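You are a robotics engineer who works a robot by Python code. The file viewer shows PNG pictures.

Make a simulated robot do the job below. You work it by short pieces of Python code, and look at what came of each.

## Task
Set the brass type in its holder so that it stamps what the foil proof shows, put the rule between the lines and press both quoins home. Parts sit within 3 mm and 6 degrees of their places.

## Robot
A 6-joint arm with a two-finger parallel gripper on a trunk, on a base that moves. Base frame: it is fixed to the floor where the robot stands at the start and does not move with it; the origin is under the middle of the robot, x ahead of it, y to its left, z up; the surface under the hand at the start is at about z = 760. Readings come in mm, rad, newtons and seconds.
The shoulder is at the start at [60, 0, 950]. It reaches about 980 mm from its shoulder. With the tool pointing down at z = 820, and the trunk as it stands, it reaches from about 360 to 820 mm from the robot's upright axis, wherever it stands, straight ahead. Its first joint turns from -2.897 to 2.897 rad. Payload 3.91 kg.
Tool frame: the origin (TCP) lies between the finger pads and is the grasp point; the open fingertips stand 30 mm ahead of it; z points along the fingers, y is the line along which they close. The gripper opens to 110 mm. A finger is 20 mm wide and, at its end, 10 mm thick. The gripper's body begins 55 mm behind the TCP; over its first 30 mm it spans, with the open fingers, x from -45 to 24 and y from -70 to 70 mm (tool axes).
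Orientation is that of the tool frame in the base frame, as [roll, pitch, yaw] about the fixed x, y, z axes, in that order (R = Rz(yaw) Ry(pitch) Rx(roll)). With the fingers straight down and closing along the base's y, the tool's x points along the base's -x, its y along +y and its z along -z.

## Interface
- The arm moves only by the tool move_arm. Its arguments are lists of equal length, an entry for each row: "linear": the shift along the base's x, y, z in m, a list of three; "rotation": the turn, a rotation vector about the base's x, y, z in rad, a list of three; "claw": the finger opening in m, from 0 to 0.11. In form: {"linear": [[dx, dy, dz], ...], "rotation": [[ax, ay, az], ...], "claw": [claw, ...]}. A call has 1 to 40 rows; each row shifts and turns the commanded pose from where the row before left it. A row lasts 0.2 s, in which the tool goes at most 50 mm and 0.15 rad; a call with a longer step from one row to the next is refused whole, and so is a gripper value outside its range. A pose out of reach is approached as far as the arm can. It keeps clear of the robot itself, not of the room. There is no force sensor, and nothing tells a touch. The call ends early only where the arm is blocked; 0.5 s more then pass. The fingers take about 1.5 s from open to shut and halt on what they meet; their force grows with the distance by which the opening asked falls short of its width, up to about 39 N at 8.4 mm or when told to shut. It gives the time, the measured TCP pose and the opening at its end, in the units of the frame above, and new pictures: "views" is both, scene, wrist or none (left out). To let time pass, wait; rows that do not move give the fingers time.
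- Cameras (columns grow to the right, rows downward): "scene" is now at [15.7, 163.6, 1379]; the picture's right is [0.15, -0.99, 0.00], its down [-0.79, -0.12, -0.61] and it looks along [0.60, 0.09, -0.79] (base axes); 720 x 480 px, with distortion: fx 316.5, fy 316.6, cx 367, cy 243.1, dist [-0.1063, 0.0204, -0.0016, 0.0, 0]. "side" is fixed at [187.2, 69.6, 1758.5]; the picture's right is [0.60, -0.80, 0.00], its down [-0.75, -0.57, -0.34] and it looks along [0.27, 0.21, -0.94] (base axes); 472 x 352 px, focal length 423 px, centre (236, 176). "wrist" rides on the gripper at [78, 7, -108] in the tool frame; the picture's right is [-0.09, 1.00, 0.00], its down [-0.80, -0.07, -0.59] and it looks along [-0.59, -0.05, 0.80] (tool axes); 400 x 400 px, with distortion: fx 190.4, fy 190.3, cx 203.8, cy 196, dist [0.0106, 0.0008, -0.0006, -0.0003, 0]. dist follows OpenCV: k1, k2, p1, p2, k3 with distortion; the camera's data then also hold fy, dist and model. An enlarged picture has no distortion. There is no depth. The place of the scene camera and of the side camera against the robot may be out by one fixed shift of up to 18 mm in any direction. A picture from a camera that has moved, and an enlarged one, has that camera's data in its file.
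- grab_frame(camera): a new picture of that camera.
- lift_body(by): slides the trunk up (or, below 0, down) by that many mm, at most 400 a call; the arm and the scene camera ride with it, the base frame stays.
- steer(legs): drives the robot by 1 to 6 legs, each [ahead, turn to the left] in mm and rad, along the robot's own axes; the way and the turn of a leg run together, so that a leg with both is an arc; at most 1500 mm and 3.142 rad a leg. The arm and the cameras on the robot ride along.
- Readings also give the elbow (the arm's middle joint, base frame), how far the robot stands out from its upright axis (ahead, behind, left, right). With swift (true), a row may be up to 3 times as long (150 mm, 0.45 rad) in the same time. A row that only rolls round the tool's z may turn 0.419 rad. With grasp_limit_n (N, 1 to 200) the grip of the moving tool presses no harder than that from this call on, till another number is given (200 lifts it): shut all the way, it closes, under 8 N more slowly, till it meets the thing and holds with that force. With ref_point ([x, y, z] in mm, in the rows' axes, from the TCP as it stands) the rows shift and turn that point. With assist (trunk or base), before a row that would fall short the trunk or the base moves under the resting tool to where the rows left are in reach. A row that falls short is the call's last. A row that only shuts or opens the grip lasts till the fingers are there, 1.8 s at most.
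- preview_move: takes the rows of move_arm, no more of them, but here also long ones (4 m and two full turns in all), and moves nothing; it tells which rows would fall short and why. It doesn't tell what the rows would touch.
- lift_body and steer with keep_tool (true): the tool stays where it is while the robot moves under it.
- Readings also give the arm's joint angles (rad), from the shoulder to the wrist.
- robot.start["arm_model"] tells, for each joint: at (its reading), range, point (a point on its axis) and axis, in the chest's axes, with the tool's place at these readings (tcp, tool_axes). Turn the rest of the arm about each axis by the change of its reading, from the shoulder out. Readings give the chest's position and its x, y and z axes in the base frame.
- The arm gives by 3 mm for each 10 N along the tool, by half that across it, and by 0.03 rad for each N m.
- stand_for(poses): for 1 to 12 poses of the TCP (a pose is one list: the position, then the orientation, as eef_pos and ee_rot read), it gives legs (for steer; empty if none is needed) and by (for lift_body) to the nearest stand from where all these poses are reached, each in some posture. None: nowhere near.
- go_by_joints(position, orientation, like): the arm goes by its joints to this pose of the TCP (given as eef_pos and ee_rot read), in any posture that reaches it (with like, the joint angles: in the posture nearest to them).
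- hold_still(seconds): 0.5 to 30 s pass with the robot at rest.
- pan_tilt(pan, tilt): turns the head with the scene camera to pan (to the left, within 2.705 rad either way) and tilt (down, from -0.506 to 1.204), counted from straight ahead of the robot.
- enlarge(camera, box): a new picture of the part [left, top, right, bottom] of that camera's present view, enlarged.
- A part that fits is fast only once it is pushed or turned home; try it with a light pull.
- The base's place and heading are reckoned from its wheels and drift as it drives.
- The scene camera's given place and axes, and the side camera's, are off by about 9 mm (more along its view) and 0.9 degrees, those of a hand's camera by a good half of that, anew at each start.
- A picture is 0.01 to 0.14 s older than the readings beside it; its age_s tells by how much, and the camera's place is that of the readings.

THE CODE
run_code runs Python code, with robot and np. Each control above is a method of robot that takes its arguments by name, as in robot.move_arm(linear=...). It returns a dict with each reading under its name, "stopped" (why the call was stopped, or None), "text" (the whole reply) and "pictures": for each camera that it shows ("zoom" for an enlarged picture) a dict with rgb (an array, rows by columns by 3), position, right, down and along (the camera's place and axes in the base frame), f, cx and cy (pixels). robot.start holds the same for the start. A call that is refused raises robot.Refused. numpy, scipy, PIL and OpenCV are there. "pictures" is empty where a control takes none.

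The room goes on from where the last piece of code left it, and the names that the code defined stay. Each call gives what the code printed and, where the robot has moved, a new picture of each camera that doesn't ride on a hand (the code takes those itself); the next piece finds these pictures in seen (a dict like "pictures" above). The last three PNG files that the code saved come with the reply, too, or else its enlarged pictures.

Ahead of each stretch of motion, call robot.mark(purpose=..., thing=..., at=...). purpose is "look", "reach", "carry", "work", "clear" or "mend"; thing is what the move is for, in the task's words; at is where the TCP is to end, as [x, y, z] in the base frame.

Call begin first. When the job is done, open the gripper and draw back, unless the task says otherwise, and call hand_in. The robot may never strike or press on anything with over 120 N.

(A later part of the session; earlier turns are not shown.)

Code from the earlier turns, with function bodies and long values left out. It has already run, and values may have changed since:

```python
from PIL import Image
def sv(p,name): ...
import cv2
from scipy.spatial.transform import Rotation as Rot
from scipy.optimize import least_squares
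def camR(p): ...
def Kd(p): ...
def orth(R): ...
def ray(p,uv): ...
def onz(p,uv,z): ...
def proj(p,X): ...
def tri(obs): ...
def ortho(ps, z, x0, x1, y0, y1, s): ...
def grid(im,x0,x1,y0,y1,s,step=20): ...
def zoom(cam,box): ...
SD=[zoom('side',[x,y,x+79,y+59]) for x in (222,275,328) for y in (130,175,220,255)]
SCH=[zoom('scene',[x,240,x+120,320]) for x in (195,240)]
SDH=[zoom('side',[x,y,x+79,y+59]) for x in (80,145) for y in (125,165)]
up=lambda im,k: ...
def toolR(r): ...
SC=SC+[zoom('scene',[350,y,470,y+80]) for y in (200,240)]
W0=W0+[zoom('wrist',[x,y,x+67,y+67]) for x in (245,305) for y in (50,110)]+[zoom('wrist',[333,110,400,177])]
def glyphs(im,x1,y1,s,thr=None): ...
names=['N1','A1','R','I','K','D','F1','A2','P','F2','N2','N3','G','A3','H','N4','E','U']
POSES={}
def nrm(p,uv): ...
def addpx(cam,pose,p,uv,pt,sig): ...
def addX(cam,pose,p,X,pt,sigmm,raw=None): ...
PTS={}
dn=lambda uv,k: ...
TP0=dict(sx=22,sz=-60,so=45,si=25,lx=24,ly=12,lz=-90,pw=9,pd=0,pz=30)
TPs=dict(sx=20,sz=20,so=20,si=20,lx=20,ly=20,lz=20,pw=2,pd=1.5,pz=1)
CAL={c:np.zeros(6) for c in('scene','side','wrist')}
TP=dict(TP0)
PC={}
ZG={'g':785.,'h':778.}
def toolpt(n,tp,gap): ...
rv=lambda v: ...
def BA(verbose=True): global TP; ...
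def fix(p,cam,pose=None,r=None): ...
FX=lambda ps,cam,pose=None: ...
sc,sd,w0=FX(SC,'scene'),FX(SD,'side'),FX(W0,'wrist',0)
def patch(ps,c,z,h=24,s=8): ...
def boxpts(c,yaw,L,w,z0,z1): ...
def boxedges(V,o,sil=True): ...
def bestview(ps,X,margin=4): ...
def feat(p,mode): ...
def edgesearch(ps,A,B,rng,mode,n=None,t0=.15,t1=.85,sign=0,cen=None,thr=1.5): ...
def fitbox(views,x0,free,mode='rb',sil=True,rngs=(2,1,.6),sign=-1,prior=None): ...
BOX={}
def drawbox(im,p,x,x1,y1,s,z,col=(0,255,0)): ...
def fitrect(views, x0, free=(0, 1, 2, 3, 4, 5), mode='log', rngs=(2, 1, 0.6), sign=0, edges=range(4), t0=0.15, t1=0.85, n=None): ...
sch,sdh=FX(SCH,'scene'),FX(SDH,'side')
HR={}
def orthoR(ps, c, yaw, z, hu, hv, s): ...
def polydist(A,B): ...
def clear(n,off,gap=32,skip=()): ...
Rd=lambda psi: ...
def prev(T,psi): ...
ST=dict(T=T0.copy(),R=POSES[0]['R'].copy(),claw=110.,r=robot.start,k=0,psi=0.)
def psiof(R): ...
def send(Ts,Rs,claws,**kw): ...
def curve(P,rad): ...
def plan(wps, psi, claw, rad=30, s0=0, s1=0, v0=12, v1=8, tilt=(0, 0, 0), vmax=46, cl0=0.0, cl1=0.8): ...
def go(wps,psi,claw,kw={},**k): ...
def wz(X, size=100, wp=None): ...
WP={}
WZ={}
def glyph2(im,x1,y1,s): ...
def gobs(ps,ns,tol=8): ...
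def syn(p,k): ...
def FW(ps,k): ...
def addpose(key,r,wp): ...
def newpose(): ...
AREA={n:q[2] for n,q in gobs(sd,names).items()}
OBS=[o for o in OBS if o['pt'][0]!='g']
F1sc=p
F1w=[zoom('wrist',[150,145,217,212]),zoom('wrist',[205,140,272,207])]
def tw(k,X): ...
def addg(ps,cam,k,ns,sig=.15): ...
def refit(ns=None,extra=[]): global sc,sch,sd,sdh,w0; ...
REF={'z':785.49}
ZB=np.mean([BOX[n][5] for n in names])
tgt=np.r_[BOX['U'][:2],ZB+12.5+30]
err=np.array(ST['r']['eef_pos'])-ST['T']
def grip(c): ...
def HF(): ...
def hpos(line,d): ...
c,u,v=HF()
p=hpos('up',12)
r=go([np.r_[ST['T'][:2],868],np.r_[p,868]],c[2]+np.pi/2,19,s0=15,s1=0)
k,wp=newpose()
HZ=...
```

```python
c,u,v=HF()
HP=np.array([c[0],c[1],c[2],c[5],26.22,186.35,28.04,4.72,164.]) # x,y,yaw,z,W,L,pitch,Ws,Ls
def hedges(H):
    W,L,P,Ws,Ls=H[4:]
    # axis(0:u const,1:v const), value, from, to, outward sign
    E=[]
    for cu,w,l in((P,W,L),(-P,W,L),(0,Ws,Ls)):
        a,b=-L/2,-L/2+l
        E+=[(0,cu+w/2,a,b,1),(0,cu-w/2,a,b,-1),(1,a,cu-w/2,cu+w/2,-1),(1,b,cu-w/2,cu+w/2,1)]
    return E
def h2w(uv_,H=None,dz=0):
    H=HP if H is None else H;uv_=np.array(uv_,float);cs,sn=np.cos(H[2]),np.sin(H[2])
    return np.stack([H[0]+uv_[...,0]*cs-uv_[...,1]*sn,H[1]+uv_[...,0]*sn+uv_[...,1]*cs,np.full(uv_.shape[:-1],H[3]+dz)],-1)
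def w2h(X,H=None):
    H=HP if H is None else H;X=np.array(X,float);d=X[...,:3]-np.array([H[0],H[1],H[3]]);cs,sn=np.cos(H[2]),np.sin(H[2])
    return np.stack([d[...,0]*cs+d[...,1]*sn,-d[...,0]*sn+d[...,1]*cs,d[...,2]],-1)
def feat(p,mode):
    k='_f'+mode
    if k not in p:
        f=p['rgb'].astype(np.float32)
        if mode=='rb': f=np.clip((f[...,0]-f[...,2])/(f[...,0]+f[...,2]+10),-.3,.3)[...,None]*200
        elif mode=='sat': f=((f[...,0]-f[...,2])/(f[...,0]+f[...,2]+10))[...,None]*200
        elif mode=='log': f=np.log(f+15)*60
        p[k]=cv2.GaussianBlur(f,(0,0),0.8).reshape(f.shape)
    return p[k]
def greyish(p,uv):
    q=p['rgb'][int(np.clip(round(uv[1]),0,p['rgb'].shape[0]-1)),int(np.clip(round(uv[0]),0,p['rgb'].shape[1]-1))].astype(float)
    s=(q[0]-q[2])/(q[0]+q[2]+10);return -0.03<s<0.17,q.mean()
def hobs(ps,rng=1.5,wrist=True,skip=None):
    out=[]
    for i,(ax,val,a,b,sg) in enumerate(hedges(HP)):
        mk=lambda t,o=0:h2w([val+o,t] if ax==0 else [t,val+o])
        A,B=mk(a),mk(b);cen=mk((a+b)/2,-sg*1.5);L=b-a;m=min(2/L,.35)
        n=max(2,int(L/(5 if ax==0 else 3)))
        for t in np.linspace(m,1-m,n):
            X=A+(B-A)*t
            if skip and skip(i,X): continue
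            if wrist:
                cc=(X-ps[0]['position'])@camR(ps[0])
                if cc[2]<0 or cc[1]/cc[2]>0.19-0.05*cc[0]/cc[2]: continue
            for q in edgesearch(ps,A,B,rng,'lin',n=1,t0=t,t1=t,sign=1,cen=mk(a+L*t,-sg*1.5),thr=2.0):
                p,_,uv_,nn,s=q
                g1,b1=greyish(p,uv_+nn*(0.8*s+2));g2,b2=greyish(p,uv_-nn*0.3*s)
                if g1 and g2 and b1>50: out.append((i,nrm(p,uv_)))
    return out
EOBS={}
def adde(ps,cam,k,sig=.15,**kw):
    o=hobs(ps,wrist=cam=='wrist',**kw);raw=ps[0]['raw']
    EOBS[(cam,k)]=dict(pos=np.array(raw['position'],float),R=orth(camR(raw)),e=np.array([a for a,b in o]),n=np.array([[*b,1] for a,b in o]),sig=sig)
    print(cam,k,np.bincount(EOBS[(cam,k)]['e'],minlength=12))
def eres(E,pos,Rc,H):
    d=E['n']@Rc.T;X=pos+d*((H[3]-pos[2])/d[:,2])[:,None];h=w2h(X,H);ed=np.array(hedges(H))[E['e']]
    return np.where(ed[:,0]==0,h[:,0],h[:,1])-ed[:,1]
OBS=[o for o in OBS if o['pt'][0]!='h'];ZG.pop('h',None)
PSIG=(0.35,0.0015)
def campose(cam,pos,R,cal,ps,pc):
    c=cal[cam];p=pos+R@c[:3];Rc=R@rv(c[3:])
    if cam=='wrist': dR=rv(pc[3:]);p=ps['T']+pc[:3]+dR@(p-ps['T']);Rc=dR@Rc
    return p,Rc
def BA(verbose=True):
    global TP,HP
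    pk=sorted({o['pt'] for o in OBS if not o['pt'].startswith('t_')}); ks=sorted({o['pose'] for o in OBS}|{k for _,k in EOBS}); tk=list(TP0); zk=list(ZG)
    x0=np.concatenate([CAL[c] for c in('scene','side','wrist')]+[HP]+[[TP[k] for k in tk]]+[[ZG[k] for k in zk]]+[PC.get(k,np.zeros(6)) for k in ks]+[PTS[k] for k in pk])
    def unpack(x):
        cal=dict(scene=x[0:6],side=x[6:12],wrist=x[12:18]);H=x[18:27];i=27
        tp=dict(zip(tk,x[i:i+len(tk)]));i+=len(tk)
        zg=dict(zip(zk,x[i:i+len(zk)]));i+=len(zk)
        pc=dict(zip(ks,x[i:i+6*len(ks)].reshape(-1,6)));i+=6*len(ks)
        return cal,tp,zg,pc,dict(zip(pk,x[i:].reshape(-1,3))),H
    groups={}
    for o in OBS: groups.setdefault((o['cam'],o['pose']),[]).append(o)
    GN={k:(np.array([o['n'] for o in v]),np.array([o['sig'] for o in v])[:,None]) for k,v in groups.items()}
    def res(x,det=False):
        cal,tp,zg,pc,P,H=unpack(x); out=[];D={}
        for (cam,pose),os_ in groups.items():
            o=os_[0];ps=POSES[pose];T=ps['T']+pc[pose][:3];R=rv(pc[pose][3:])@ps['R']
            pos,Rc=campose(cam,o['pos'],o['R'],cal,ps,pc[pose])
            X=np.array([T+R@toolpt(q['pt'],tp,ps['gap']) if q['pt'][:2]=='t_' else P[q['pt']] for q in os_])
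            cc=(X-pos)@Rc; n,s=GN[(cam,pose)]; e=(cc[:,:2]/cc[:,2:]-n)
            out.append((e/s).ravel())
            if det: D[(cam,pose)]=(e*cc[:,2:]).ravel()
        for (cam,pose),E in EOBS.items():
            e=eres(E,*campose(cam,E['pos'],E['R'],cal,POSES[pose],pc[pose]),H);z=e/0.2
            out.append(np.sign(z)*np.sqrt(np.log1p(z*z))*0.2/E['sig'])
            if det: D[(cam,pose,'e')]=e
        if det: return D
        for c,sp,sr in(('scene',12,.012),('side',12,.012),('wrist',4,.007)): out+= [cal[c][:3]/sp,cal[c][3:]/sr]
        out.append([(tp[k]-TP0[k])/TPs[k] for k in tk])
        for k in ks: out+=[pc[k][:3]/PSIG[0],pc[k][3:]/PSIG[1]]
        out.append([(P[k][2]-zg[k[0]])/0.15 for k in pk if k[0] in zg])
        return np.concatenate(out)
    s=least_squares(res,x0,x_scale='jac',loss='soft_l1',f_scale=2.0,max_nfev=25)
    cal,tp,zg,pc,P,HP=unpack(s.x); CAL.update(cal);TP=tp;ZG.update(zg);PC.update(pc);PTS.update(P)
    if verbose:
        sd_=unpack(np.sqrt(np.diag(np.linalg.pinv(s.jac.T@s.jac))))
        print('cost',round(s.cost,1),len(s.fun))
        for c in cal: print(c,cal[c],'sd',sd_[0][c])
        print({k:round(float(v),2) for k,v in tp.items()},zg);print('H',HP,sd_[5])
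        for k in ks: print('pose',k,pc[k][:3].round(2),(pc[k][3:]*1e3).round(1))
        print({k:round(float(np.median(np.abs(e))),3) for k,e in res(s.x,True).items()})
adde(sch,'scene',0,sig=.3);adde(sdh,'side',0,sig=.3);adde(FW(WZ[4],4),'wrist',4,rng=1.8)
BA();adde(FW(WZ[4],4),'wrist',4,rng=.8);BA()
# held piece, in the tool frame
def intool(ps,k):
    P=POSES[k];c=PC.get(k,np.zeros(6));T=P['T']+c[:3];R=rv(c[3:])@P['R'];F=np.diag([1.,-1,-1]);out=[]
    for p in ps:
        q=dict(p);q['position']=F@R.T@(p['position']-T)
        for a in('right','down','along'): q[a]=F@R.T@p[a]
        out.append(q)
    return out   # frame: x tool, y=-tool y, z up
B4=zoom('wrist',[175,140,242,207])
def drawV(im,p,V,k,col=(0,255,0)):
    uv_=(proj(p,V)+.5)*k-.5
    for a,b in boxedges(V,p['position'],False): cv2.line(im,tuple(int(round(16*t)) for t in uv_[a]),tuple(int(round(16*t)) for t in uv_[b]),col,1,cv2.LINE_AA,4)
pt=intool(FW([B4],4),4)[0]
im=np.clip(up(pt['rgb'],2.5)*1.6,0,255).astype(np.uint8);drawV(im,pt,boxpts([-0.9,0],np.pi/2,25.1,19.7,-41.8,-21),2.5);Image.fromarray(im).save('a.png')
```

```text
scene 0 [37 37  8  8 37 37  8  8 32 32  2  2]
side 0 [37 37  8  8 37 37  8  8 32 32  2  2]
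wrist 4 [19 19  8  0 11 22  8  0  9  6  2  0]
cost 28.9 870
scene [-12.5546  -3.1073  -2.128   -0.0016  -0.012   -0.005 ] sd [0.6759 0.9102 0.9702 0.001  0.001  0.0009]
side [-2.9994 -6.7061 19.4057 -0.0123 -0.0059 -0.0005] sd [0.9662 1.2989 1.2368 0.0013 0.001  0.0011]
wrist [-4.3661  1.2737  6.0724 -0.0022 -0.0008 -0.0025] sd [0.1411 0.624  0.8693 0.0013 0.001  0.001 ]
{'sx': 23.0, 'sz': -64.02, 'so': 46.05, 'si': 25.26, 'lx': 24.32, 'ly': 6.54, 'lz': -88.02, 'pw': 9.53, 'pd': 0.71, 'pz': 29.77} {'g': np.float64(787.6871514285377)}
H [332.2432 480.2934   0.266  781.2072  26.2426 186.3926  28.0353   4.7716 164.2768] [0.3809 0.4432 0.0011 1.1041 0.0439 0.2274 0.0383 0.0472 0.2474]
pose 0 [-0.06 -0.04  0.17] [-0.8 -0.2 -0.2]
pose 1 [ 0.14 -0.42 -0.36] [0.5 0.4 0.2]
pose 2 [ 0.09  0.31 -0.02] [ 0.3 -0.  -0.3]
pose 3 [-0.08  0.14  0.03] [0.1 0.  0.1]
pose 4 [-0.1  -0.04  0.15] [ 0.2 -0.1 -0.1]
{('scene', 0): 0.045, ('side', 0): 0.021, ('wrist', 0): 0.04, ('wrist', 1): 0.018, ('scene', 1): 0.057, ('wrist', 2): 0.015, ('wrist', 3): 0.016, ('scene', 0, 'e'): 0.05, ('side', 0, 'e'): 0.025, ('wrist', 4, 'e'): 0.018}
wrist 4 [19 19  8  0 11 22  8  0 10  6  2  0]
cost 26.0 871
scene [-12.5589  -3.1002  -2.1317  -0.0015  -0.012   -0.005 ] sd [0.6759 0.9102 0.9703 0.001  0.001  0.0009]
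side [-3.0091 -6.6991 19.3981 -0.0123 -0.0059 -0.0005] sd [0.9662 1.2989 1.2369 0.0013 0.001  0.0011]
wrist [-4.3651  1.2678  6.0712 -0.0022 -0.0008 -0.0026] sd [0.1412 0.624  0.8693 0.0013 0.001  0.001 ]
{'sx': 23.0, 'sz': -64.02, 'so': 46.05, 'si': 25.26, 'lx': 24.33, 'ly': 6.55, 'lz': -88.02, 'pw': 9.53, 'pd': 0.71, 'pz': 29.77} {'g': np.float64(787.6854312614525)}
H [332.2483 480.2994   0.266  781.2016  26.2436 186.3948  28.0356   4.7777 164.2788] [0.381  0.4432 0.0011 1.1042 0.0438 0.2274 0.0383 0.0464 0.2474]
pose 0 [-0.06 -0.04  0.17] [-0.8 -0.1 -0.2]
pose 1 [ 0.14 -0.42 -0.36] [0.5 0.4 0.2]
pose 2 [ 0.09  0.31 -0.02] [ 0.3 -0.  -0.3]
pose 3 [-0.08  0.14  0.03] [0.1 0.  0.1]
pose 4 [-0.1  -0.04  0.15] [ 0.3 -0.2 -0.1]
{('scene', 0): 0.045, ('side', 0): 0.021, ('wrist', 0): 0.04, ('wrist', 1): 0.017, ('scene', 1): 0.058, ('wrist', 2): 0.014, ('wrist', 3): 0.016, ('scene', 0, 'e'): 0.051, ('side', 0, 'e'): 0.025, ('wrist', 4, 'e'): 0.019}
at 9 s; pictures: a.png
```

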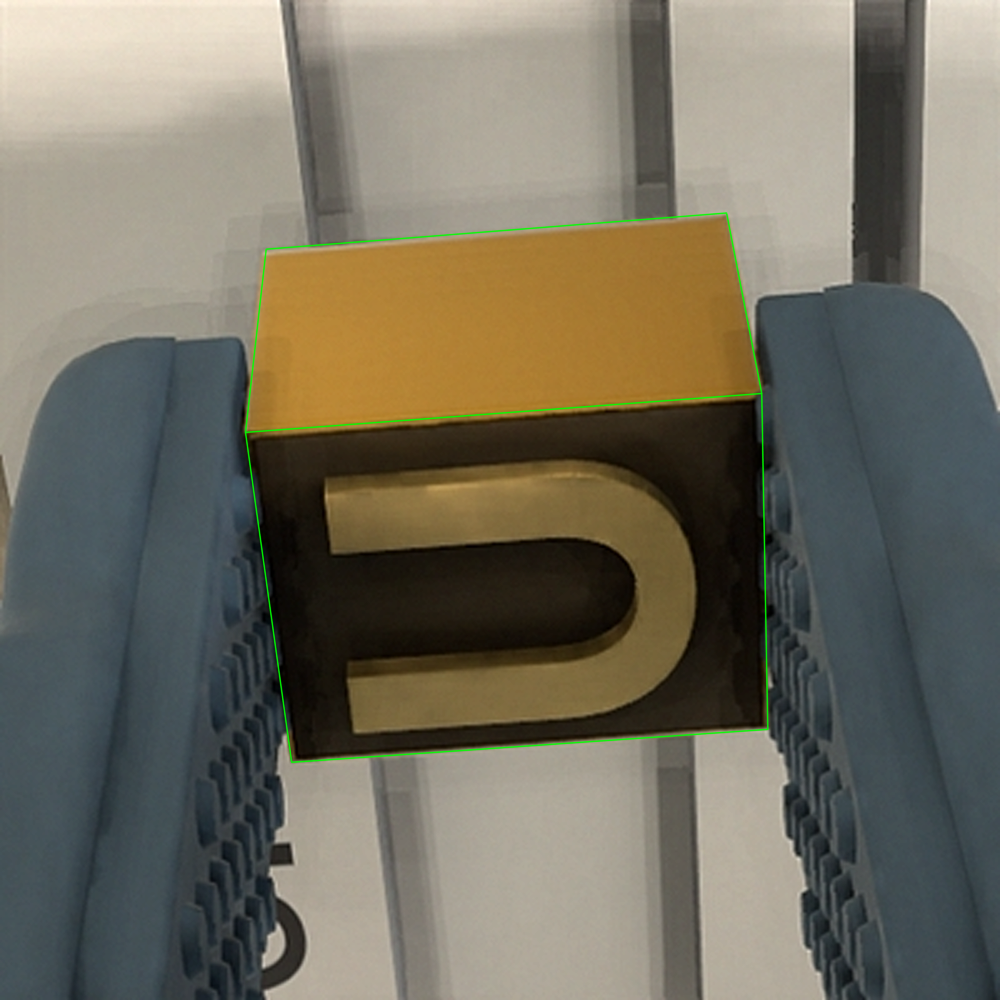

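```python
def fitheld(pt,x0,mode='log',rngs=(1.2,.5),zs=0.3,edges=None):
    # x: cx,cy,yaw,L,w,z0,z1 in flipped tool frame; frees x, y, yaw and (weakly) z
    x=np.array(x0,float)
    def mk(y): return boxpts([y[0],y[1]],x[2]+y[3],x[3],x[4],x[5]+y[2],x[6]+y[2])
    y=np.array([x[0],x[1],0,0.])
    for rng in rngs:
        V=mk(y);M=[]
        for a,b in boxedges(V,pt[0]['position'],False):
            mid=(V[a]+V[b])/2
            if abs(V[a,2]-V[b,2])<1 and abs(V[a,0]-V[b,0])>5: continue   # edges under the pads
            vert=abs(V[a,2]-V[b,2])>1
            lo,hi=(a,b) if V[a,2]<V[b,2] else (b,a)
            M+=[(lo,hi,m) for m in edgesearch(pt,V[lo],V[hi],rng,mode,n=8,t0=.08,t1=.5 if vert else .92)]
        def res(y):
            V=mk(y);return np.r_[[(proj(m[0],V[a]+(V[b]-V[a])*m[1])[0]-m[2])@m[3]/m[4] for a,b,m in M],y[2]/zs*.3,y[3]*3]
        s=least_squares(res,y,loss='cauchy',f_scale=.15);y=s.x
    z=x.copy();z[:2]=y[:2];z[5:]+=y[2];z[2]+=y[3]
    return z,np.median(np.abs(s.fun)),len(M)
def locate(k,ps_raw,gl=(),rngs=(1.5,.6),skip=None):
    PC[k]=np.zeros(6)
    for rng in rngs:
        ps=FW(ps_raw,k);o=hobs(ps,rng=rng,skip=skip);raw=ps[0]['raw']
        E=dict(pos=raw['position'],R=orth(camR(raw)),e=np.array([a for a,b in o]),n=np.array([[*b,1] for a,b in o]),sig=.15)
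        def res(pc):
            e=eres(E,*campose('wrist',E['pos'],E['R'],CAL,POSES[k],pc),HP);z=e/0.2
            return np.r_[np.sign(z)*np.sqrt(np.log1p(z*z))*0.2/.15,pc[:3]/.5,pc[3:]/.0015]
        s=least_squares(res,PC[k],x_scale=[1,1,1,.003,.003,.003]);PC[k]=s.x
    ECAND[k]=E
    print('locate',k,PC[k][:3].round(2),(PC[k][3:]*1e3).round(1),'edges',np.bincount(E['e'],minlength=12),'med',np.median(np.abs(s.fun[:-6]*.15)).round(3))
ECAND={}
def truepose(k):
    P=POSES[k];c=PC.get(k,np.zeros(6));return P['T']+c[:3],rv(c[3:])@P['R']
def state(T,R,hb):
    # bottom centre of the held piece in the holder frame, and its turn against the holder
    b=T+R@np.array([hb[0],-hb[1],-hb[5]]);Rh=rv([0,0,-HP[2]])@R@np.diag([1.,-1,-1])@rv([0,0,hb[2]])
    if Rh[0,0]<0: Rh=Rh@rv([0,0,np.pi])
    return w2h(b),Rot.from_matrix(Rh).as_rotvec()
def hlook(hb,extra=[],fit=True,skip=None):
    k,wp=newpose();T=POSES[k]['T'];h=w2h(T)
    pts=[h2w([a,np.clip(h[1]+b,-93,93)]) for a in(-41,-15,0,15,41) for b in(-45,-20,0,20)]
    WZ[k]=wz(pts+list(extra),wp=wp,size=100);locate(k,WZ[k],skip=skip)
    B=zoom('wrist',[175,138,242,205]);pt=intool(FW([B],k),k)
    if fit:
        hb,e,n=fitheld(pt,hb);print('held',hb.round(2),round(e,3),n)
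    s,a=state(*truepose(k),hb);print('bottom u,v,z',s.round(2),'d_right',(s[1]+HP[5]/2-hb[4]/2).round(2),'turn mrad',(a*1e3).round(1))
    im=np.clip(up(B['rgb'],2)*1.5,0,255).astype(np.uint8);drawV(im,pt[0],boxpts(hb[:2],*hb[2:]),2)
    pw=FW([B],k)[0]
    for ax,val,a_,b_,sg in hedges(HP):
        Q=h2w([[val,t] if ax==0 else [t,val] for t in np.linspace(a_,b_,int((b_-a_)/3)+2)]);Q=Q[(Q-pw['position'])@pw['along']>20]
        for q in (proj(pw,Q)+.5)*2-.5:
            if (np.abs(q)<2000).all(): cv2.circle(im,(int(round(q[0])),int(round(q[1]))),1,(255,0,0),-1)
    Image.fromarray(im).save('a.png')
    return k,hb,s,a
hb,e,n=fitheld([pt],[-0.9,0,np.pi/2,25.1,19.7,-41.8,-21]);print(hb,e,n)
s,a=state(*truepose(4),hb);print(s,a)
def hvec(d): return rv([0,0,HP[2]])@np.array(d,float)
want=np.array([HP[6],-HP[5]/2+hb[4]/2+1.8,3.0])
r=go([ST['T']+hvec(want-s)],ST['psi']-a[2],19)
k,hb,s,a=hlook(hb);print(want)
```

```text
[ -1.1511   0.0103   1.572   25.1     19.7    -41.8019 -21.0019] 0.06139940798814349 40
[ 27.0384 -79.5596  44.6476] [ 0.0014 -0.0016  0.0032]
t 10.2 rows 3 pos [382.7, 407.2, 826.8] err [ 1.02 -0.32  0.45] rot err [ 0.4 -1.5  5.4] gap 24.6 stop None chest [0.7, -0.1, 949.7]
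locate 5 [-0.08  0.64 -0.09] [ 0.3  0.1 -0.2] edges [ 7  7  8  0  8 14  8  0  2  5  2  0] med 0.012
held [ -0.96   0.05   1.57  25.1   19.7  -41.79 -20.99] 0.17 39
bottom u,v,z [ 29.66 -82.17   3.72] d_right 1.18 turn mrad [ 0.6 -1.6  3. ]
[ 28.0356 -81.5474   3.    ]
at 10 s; pictures: scene, side, a.png
```

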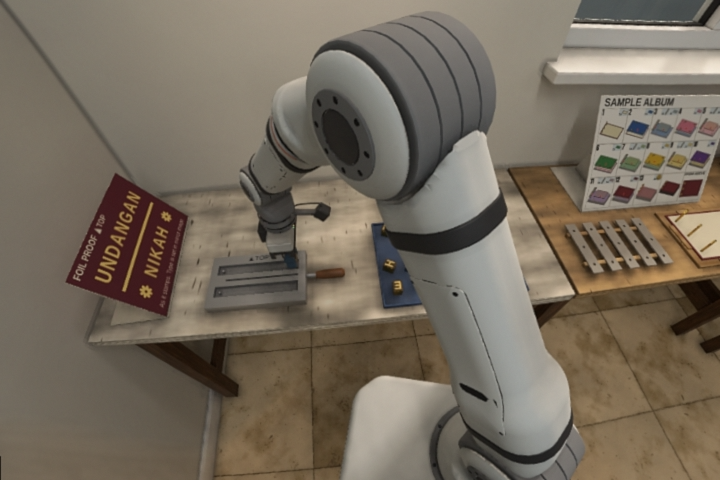

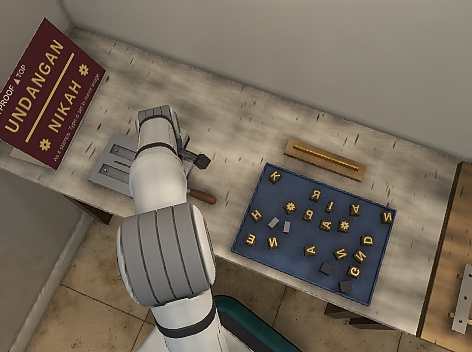

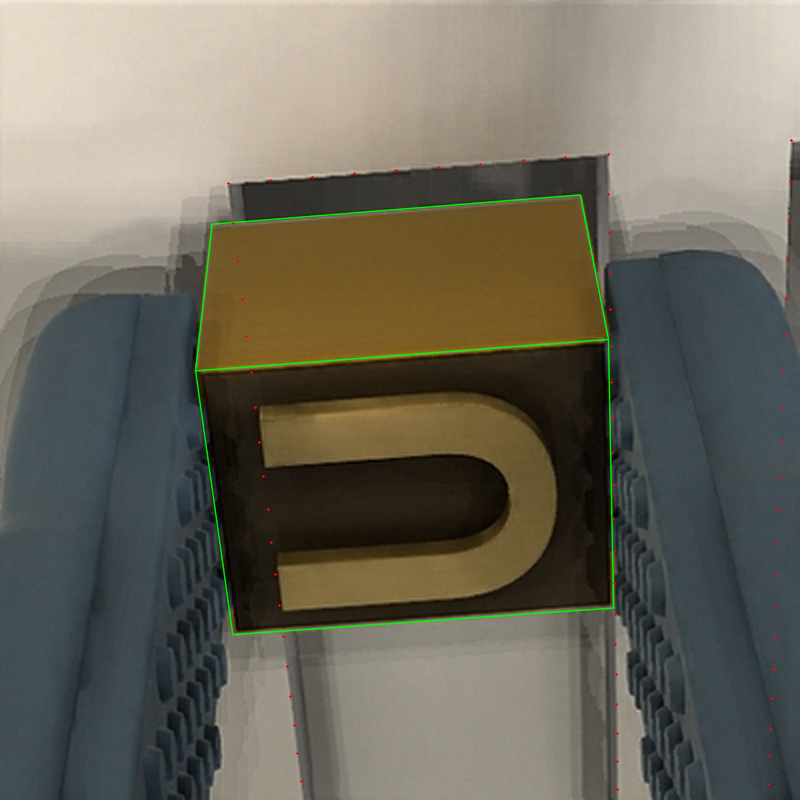

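```python
AM=robot.start['arm_model'];JI=[0,1,3,4,5,6]
CH=np.array([0.,0,950.])
def fk(q):
    R=np.eye(3);t=np.zeros(3)
    for i,a in zip(JI,q):
        ax=np.array(AM['axis'][i]);ax=ax/np.linalg.norm(ax);p=np.array(AM['point'][i]);Ri=rv(ax*(a-AM['at'][i]))
        t=t+R@(p-Ri@p);R=R@Ri
    return R@np.array(AM['tcp'])+t+CH,R@np.array(AM['tool_axes']).T
def ik(T,R,q0):
    def res(q):
        t,r=fk(q);return np.r_[t-T,300*Rot.from_matrix(r@R.T).as_rotvec()]
    return least_squares(res,q0).x
for k,P in POSES.items():
    if 'q' not in P: continue
    q=np.array(P['q'])[JI];t,r=fk(q);T,R=truepose(k)
    qc=ik(P['cT'],P['cR'],q);qt=ik(T,R,q)
    print(k,'fk-true',(t-T).round(1),'cmd',qc.round(3),'read-cmd',((q-qc)*1e3).round(1),'true-cmd',((qt-qc)*1e3).round(1))
```

```text
1 fk-true [-0.3 -0.2  0.1] cmd [-0.274 -0.057  2.368 -0.     0.831  0.048] read-cmd [-1.7 -2.4  2.4 -4.8  0.4  4.5] true-cmd [-2.4 -1.9  2.2 -5.8 -0.8  6.4]
2 fk-true [-0.3 -0.8 -0.4] cmd [-0.345  0.133  2.48  -0.     0.528  0.092] read-cmd [-2.   4.8 -0.5  5.3 -2.9 -1.1] true-cmd [-4.   5.2 -2.7  5.6 -0.5  0.3]
3 fk-true [-0.2 -0.7  0.4] cmd [-0.339  0.208  2.501 -0.     0.433  0.085] read-cmd [ 0.4  1.1  2.   9.4 -1.6 -6.3] true-cmd [-2.1  3.2  0.8  7.6 -2.5 -1.4]
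4 fk-true [-1.3 -0.9  0.6] cmd [-0.907  0.475  1.816 -0.     0.851 -0.931] read-cmd [-2.2 -4.1  6.3  0.2 -2.7  0.6] true-cmd [-1.3 -0.8  2.5  0.3 -3.9 -0.3]
5 fk-true [-1.2 -1.   0.2] cmd [-0.903  0.538  1.846 -0.     0.758 -0.932] read-cmd [ 0.5 -2.5  2.5  0.2 -0.6 -5.4] true-cmd [ 0.8  0.4 -1.9 -0.7 -0.1 -5.1]
at 10 s; pictures: none, as the robot has not moved
```

```python
want=np.array([HP[6],-HP[5]/2+hb[4]/2+1.8,1.8])
r=go([ST['T']+hvec(want-s)],ST['psi'],19);print(r['joint angles'])
k,hb,s,a=hlook(hb,fit=False);print(want)
```

```text
t 10.7 rows 1 pos [380.2, 409.2, 824.5] err [0.25 1.51 0.07] rot err [ 0.4 -1.5  5.4] gap 24.6 stop None chest [0.7, 0.1, 949.6]
[-0.904, 0.539, 0.0, 1.848, 0.0, 0.754, -0.934]
locate 6 [ 1.51 -0.43  0.42] [-0.   0.2 -1. ] edges [ 7  8  8  0  8 14  8  0  2  5  2  0] med 0.021
bottom u,v,z [ 29.04 -81.01   1.92] d_right 2.33 turn mrad [ 1.  -1.8  2.7]
[ 28.0356 -81.5474   1.8   ]
at 11 s; pictures: scene, side, a.png
```

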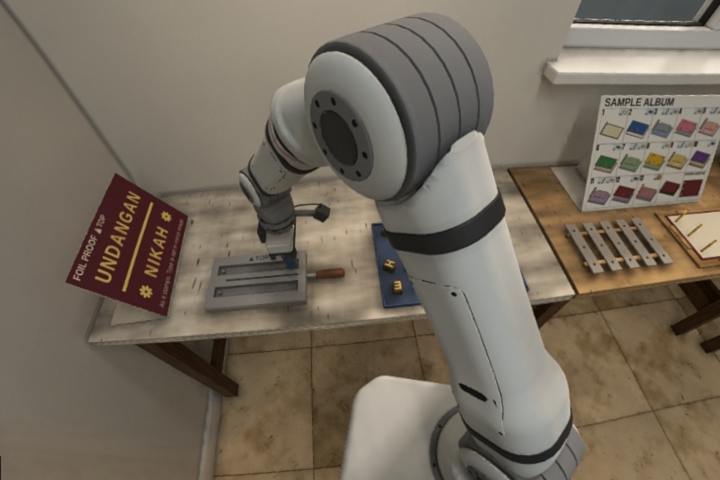

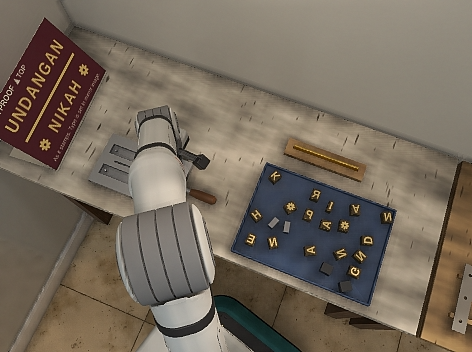

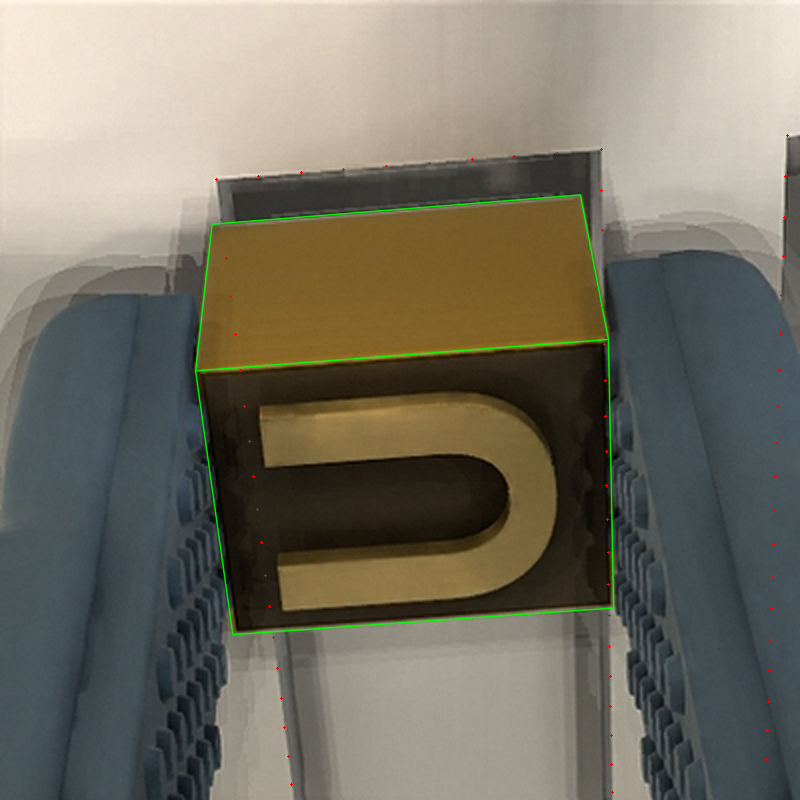

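```python
want=np.array([HP[6],s[1],0.8])
r=go([ST['T']+hvec(want-s)],ST['psi'],19);print(r['joint angles'])
k,hb,s,a=hlook(hb,fit=False);print(want)
```

```text
t 11.2 rows 1 pos [379.9, 408.7, 823.4] err [0.91 1.27 0.09] rot err [ 0.9 -3.5  5.4] gap 24.6 stop None chest [0.7, 0.0, 949.7]
[-0.908, 0.539, 0.0, 1.854, -0.002, 0.747, -0.932]
locate 7 [0.3  0.08 0.34] [ 0.2  0.3 -0.3] edges [ 8  9  8  0  8 14  8  0  2  5  2  0] med 0.017
bottom u,v,z [ 27.61 -80.62   0.75] d_right 2.73 turn mrad [ 0.8 -2.4  2.8]
[ 28.0356 -81.0141   0.8   ]
at 11 s; pictures: scene, side, a.png
```

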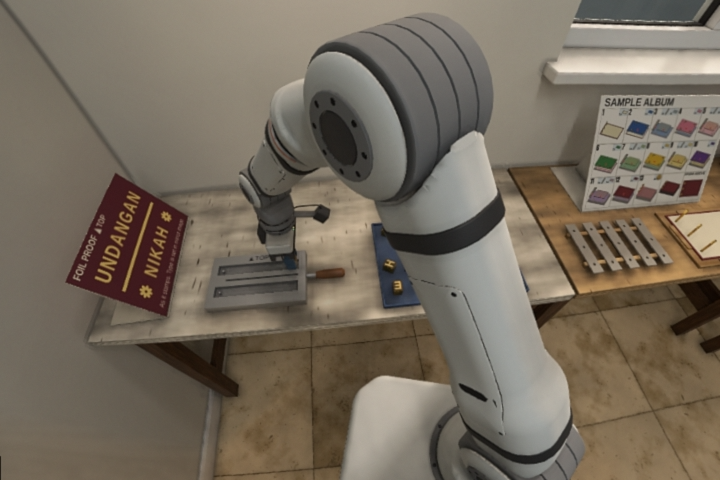

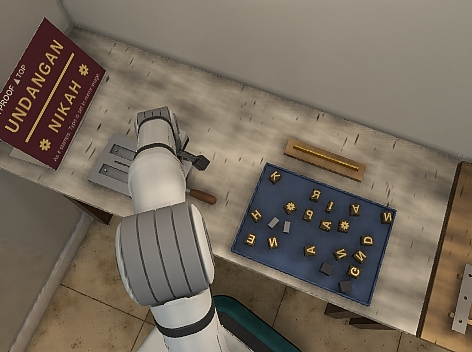

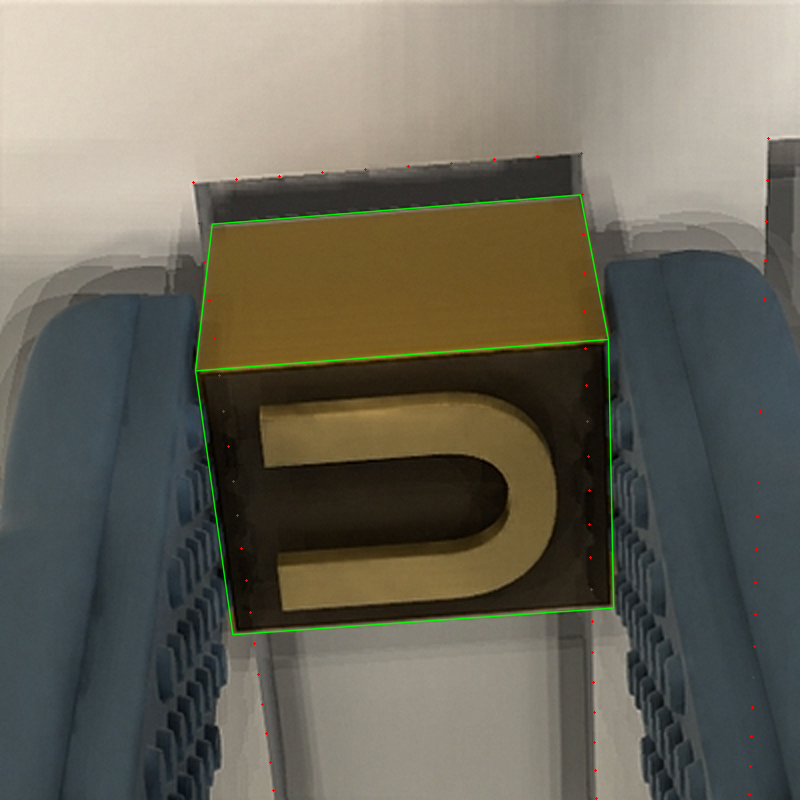

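```python
def rel(ds,claw=None,Rs=None):
    Ts=[ST['T']+hvec(d) for d in ds]
    return send(Ts,Rs or [ST['R']]*len(Ts),[claw or ST['claw']]*len(Ts))
r=rel([[.35,0,-2.5],[.35,-.8,-7],[.35,-2.6,-10.0]])
k,hb2,s,a=hlook(hb)
```

```text
t 12.1 rows 3 pos [379.4, 406.6, 815.4] err [-0.61  1.58  2.09] rot err [ 2.3 -1.   5.4] gap 24.6 stop None chest [0.5, 0.0, 949.7]
locate 8 [ 1.29  0.68 -0.75] [ 0.1 -0.7 -0.4] edges [ 6  8  0  0  8 14  8  0  1  4  2  0] med 0.013
held [ -0.77  -0.07   1.57  25.1   19.7  -41.8  -21.  ] 0.119 26
bottom u,v,z [ 27.54 -82.32  -8.35] d_right 1.03 turn mrad [ 2.4 -1.8  3.4]
at 12 s; pictures: scene, side, a.png
```

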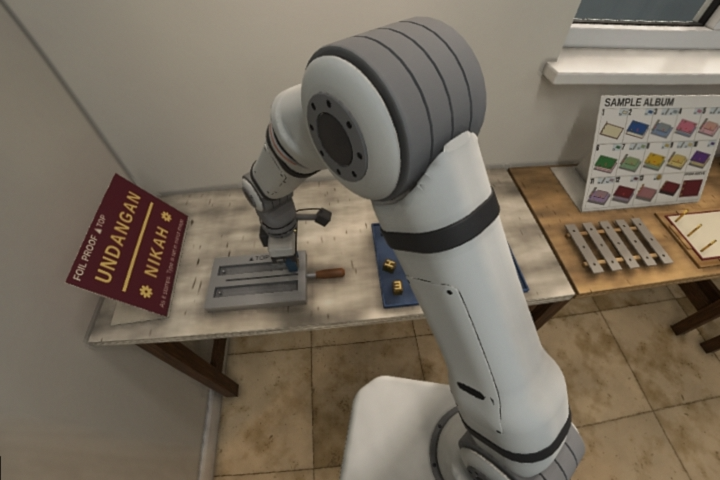

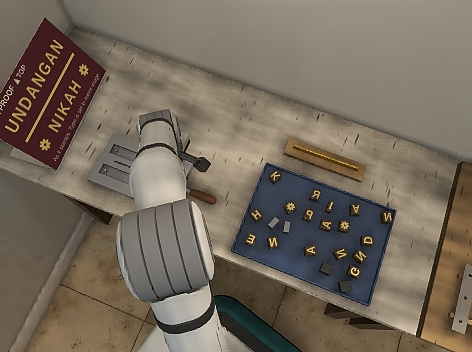

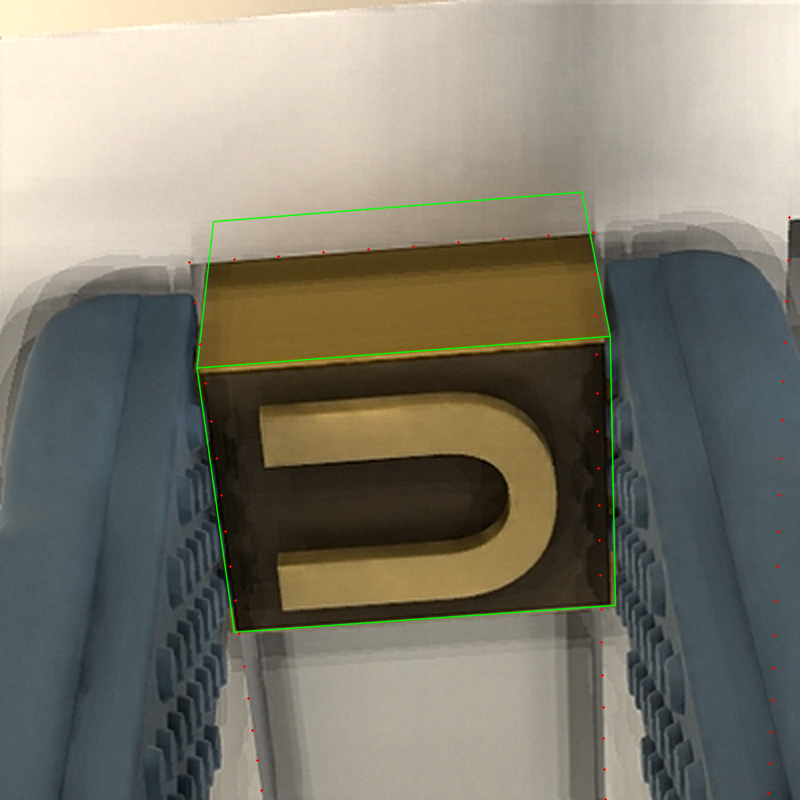

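```python
for ps in (sch,sdh,FW(WZ[4],4)):
    out=[]
    for (u_,v0,v1) in ((HP[6]+HP[4]/2,-70,60),(-HP[6]+HP[4]/2,-70,60),(-HP[6]-HP[4]/2,-85,-50)):
        if (w2h(ps[0]['position'])[0]-u_)*np.sign(u_-np.sign(u_)*HP[6])>0: continue
        A,B=h2w([u_,v0],dz=-9.5),h2w([u_,v1],dz=-9.5)
        M=edgesearch(ps,A,B,1.0,'lin',sign=1,cen=(A+B)/2+[0,0,5],n=15)
        for m in M:
            d=ray(m[0],m[2])[0];o=w2h(m[0]['position']);dh=rv([0,0,-HP[2]])@d;out.append(o[2]+dh[2]*(u_-o[0])/dh[0])
    print(np.round(out,1))
r=rel([[.3,-1.5,-1.0]])
k,hb2,s,a=hlook(hb,fit=False)
```

```text
[-10.1 -10.2 -10.2 -10.1 -10.1 -10.3 -10.2 -10.3 -10.3 -10.4 -10.4 -10.3 -10.4 -10.4 -10.4 -10.5 -10.2 -10.5 -10.5 -10.4 -10.5 -10.6 -10.6 -10.5 -10.5 -10.6
 -10.6 -10.5 -10.5 -10.7]
[-11.3 -11.3 -11.4 -11.4 -11.4 -11.5 -11.6 -11.4 -11.5 -11.7 -11.6 -11.5 -11.4 -11.7 -11.7 -11.9 -12.2 -12.  -12.1 -11.9 -12.2 -12.1 -11.9 -12.1 -12.1 -12.2
 -12.1 -12.3 -12.2 -12. ]
[-16.5 -15.2 -15.  -15.8 -14.9 -15.9 -15.6 -15.4 -15.4 -15.3 -10.3 -11.  -11.3 -11.4 -11.1 -11.1 -11.2 -11.2 -11.2 -11.2 -11.3 -11.1 -11.  -11.  -10.9]
t 12.6 rows 1 pos [380.4, 405.3, 815.0] err [-0.29  1.65  2.69] rot err [ 2.3 -1.   3.4] gap 24.6 stop None chest [0.5, -0.2, 949.7]
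locate 9 [ 0.67  0.63 -0.32] [ 0.4 -0.3  0.5] edges [ 7  8  0  0  8 14  8  0  1  4  2  0] med 0.014
bottom u,v,z [ 27.66 -83.49  -8.31] d_right -0.15 turn mrad [ 3.2 -1.4  1.8]
at 13 s; pictures: scene, side, a.png
```

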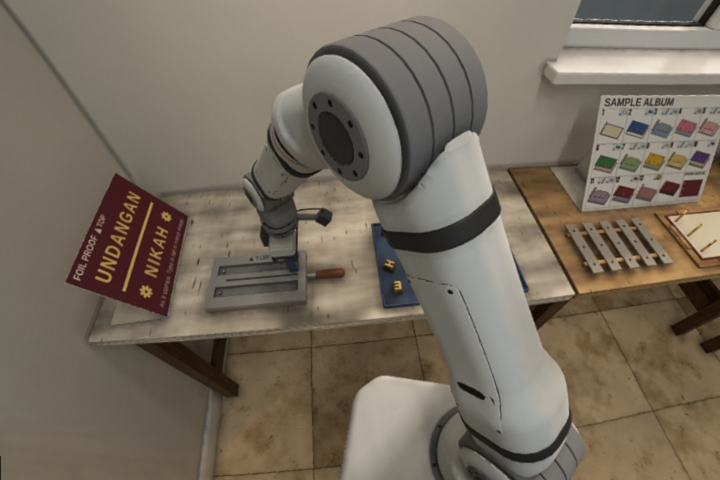

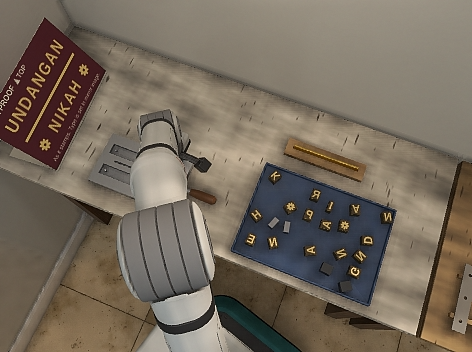

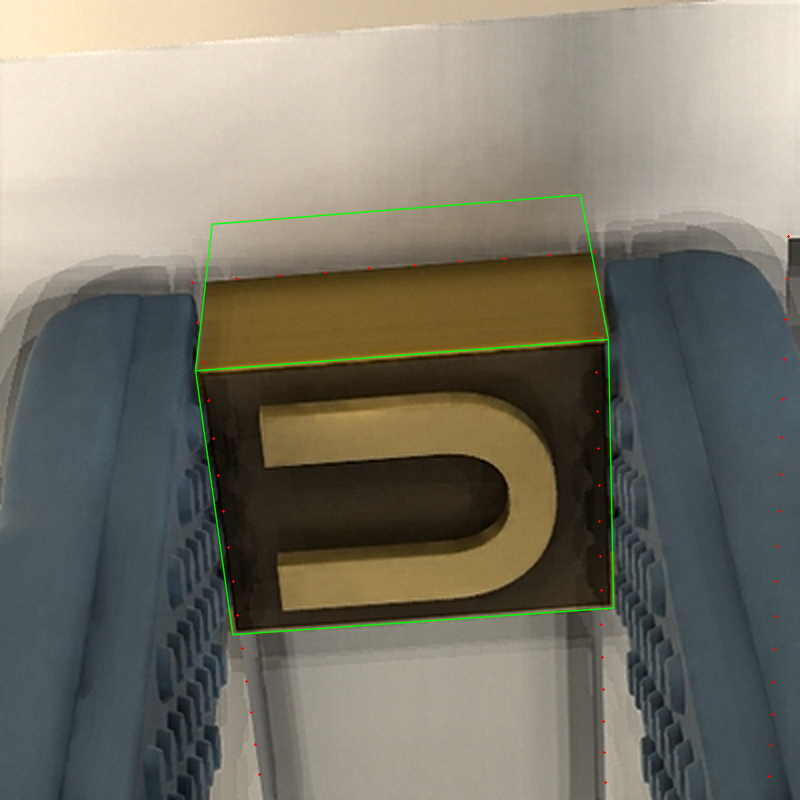

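```python
PSIG=(0.7,0.0012)
def locate(k,ps_raw,rngs=(2.0,.6),skip=None):
    PC[k]=np.zeros(6)
    for rng in rngs:
        ps=FW(ps_raw,k);o=hobs(ps,rng=rng,skip=skip);raw=ps[0]['raw']
        E=dict(pos=raw['position'],R=orth(camR(raw)),e=np.array([a for a,b in o]),n=np.array([[*b,1] for a,b in o]),sig=.15)
        def res(pc,sc_):
            e=eres(E,*campose('wrist',E['pos'],E['R'],CAL,POSES[k],pc),HP);z=e/sc_
            return np.r_[np.sign(z)*np.sqrt(np.log1p(z*z))*sc_/.15,pc[:3]/.8,pc[3:]/.001]
        for sc_ in ((.8,.2) if rng>1 else (.15,)):
            s=least_squares(res,PC[k],x_scale=[1,1,1,.003,.003,.003],args=(sc_,));PC[k]=s.x
    ECAND[k]=E
    print('locate',k,PC[k][:3].round(2),(PC[k][3:]*1e3).round(1),'edges',np.bincount(E['e'],minlength=12),'med',np.median(np.abs(s.fun[:-6]*.15)).round(3),'true-cmd(h)',(rv([0,0,-HP[2]])@(truepose(k)[0]-POSES[k]['cT'])).round(2))
def release(name,gap=32,lift=24,relax=(0,0,1.2)):
    T=ST['T'];R=ST['R'];T1=T+hvec(relax)
    robot.mark(purpose='clear',thing=name,at=[float(t) for t in T1+[0,0,lift]])
    return send([T1,T1,T1+[0,0,lift*.35],T1+[0,0,lift]],[R]*4,[ST['claw'],gap,gap,gap])
SET={}
def lookset(n,line,d,w,h=20.8,mode='sat'):
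    hu=HP[6] if line=='up' else -HP[6]
    k,wp=newpose();hh=w2h(POSES[k]['T'])
    pts=[h2w([a,np.clip(hh[1]+b,-93,93)]) for a in(-41,-15,0,15,41) for b in(-60,-30,0,30,60)]+[h2w([hu,d-HP[5]/2],dz=11)]
    WZ[k]=wz(pts,wp=wp,size=100);locate(k,WZ[k]);ps=FW(WZ[k],k)
    c=h2w([hu,d-HP[5]/2],dz=h-9.4)
    x,e,m=fitrect([ps],[c[0],c[1],HP[2],25.1,w,c[2]],free=(0,1,2,5),rngs=(1.5,.6))
    q=w2h(np.r_[x[:2],x[5]]);print(n,'u off',round(q[0]-hu,2),'d',round(q[1]+HP[5]/2,2),'top',round(q[2],2),'yaw',round(np.degrees(x[2]-HP[2]),2),round(e,3),m)
    return k,ps
r=release('type U',relax=(0,0.3,1.5))
k,ps=lookset('U','up',9.9,19.7)
Image.fromarray(np.clip(orthoR(ps,HP[:2],HP[2],HP[3]+11.4,55,110,5)*1.3,0,255).astype(np.uint8)).save('a.png')
g=h2w([HP[6],9.9-HP[5]/2],dz=12.5)
scs=FX([zoom('scene',[240,225,360,305])],'scene');sds=FX([zoom('side',[140,145,219,204])],'side')
Image.fromarray(np.hstack([patch(p,g,HP[3]+11.4) for p in (ps,scs,sds)])).save('b.png')
```

```text
t 14.2 rows 4 pos [380.8, 405.8, 836.9] err [ 0.19  1.86 -0.91] rot err [ 4.3 -0.5  5.4] gap 31.6 stop None chest [0.7, 0.0, 949.6]
locate 10 [ 1.46 -0.3   0.69] [ 0.2 -0.2  0. ] edges [15 15  0  0  7 17  8  0  7  3  2  0] med 0.021 true-cmd(h) [ 2.    1.08 -0.22]
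U u off -0.39 d 10.95 top 9.9 yaw 0.05 0.031 34
at 14 s; pictures: scene, side, a.png, b.png
```

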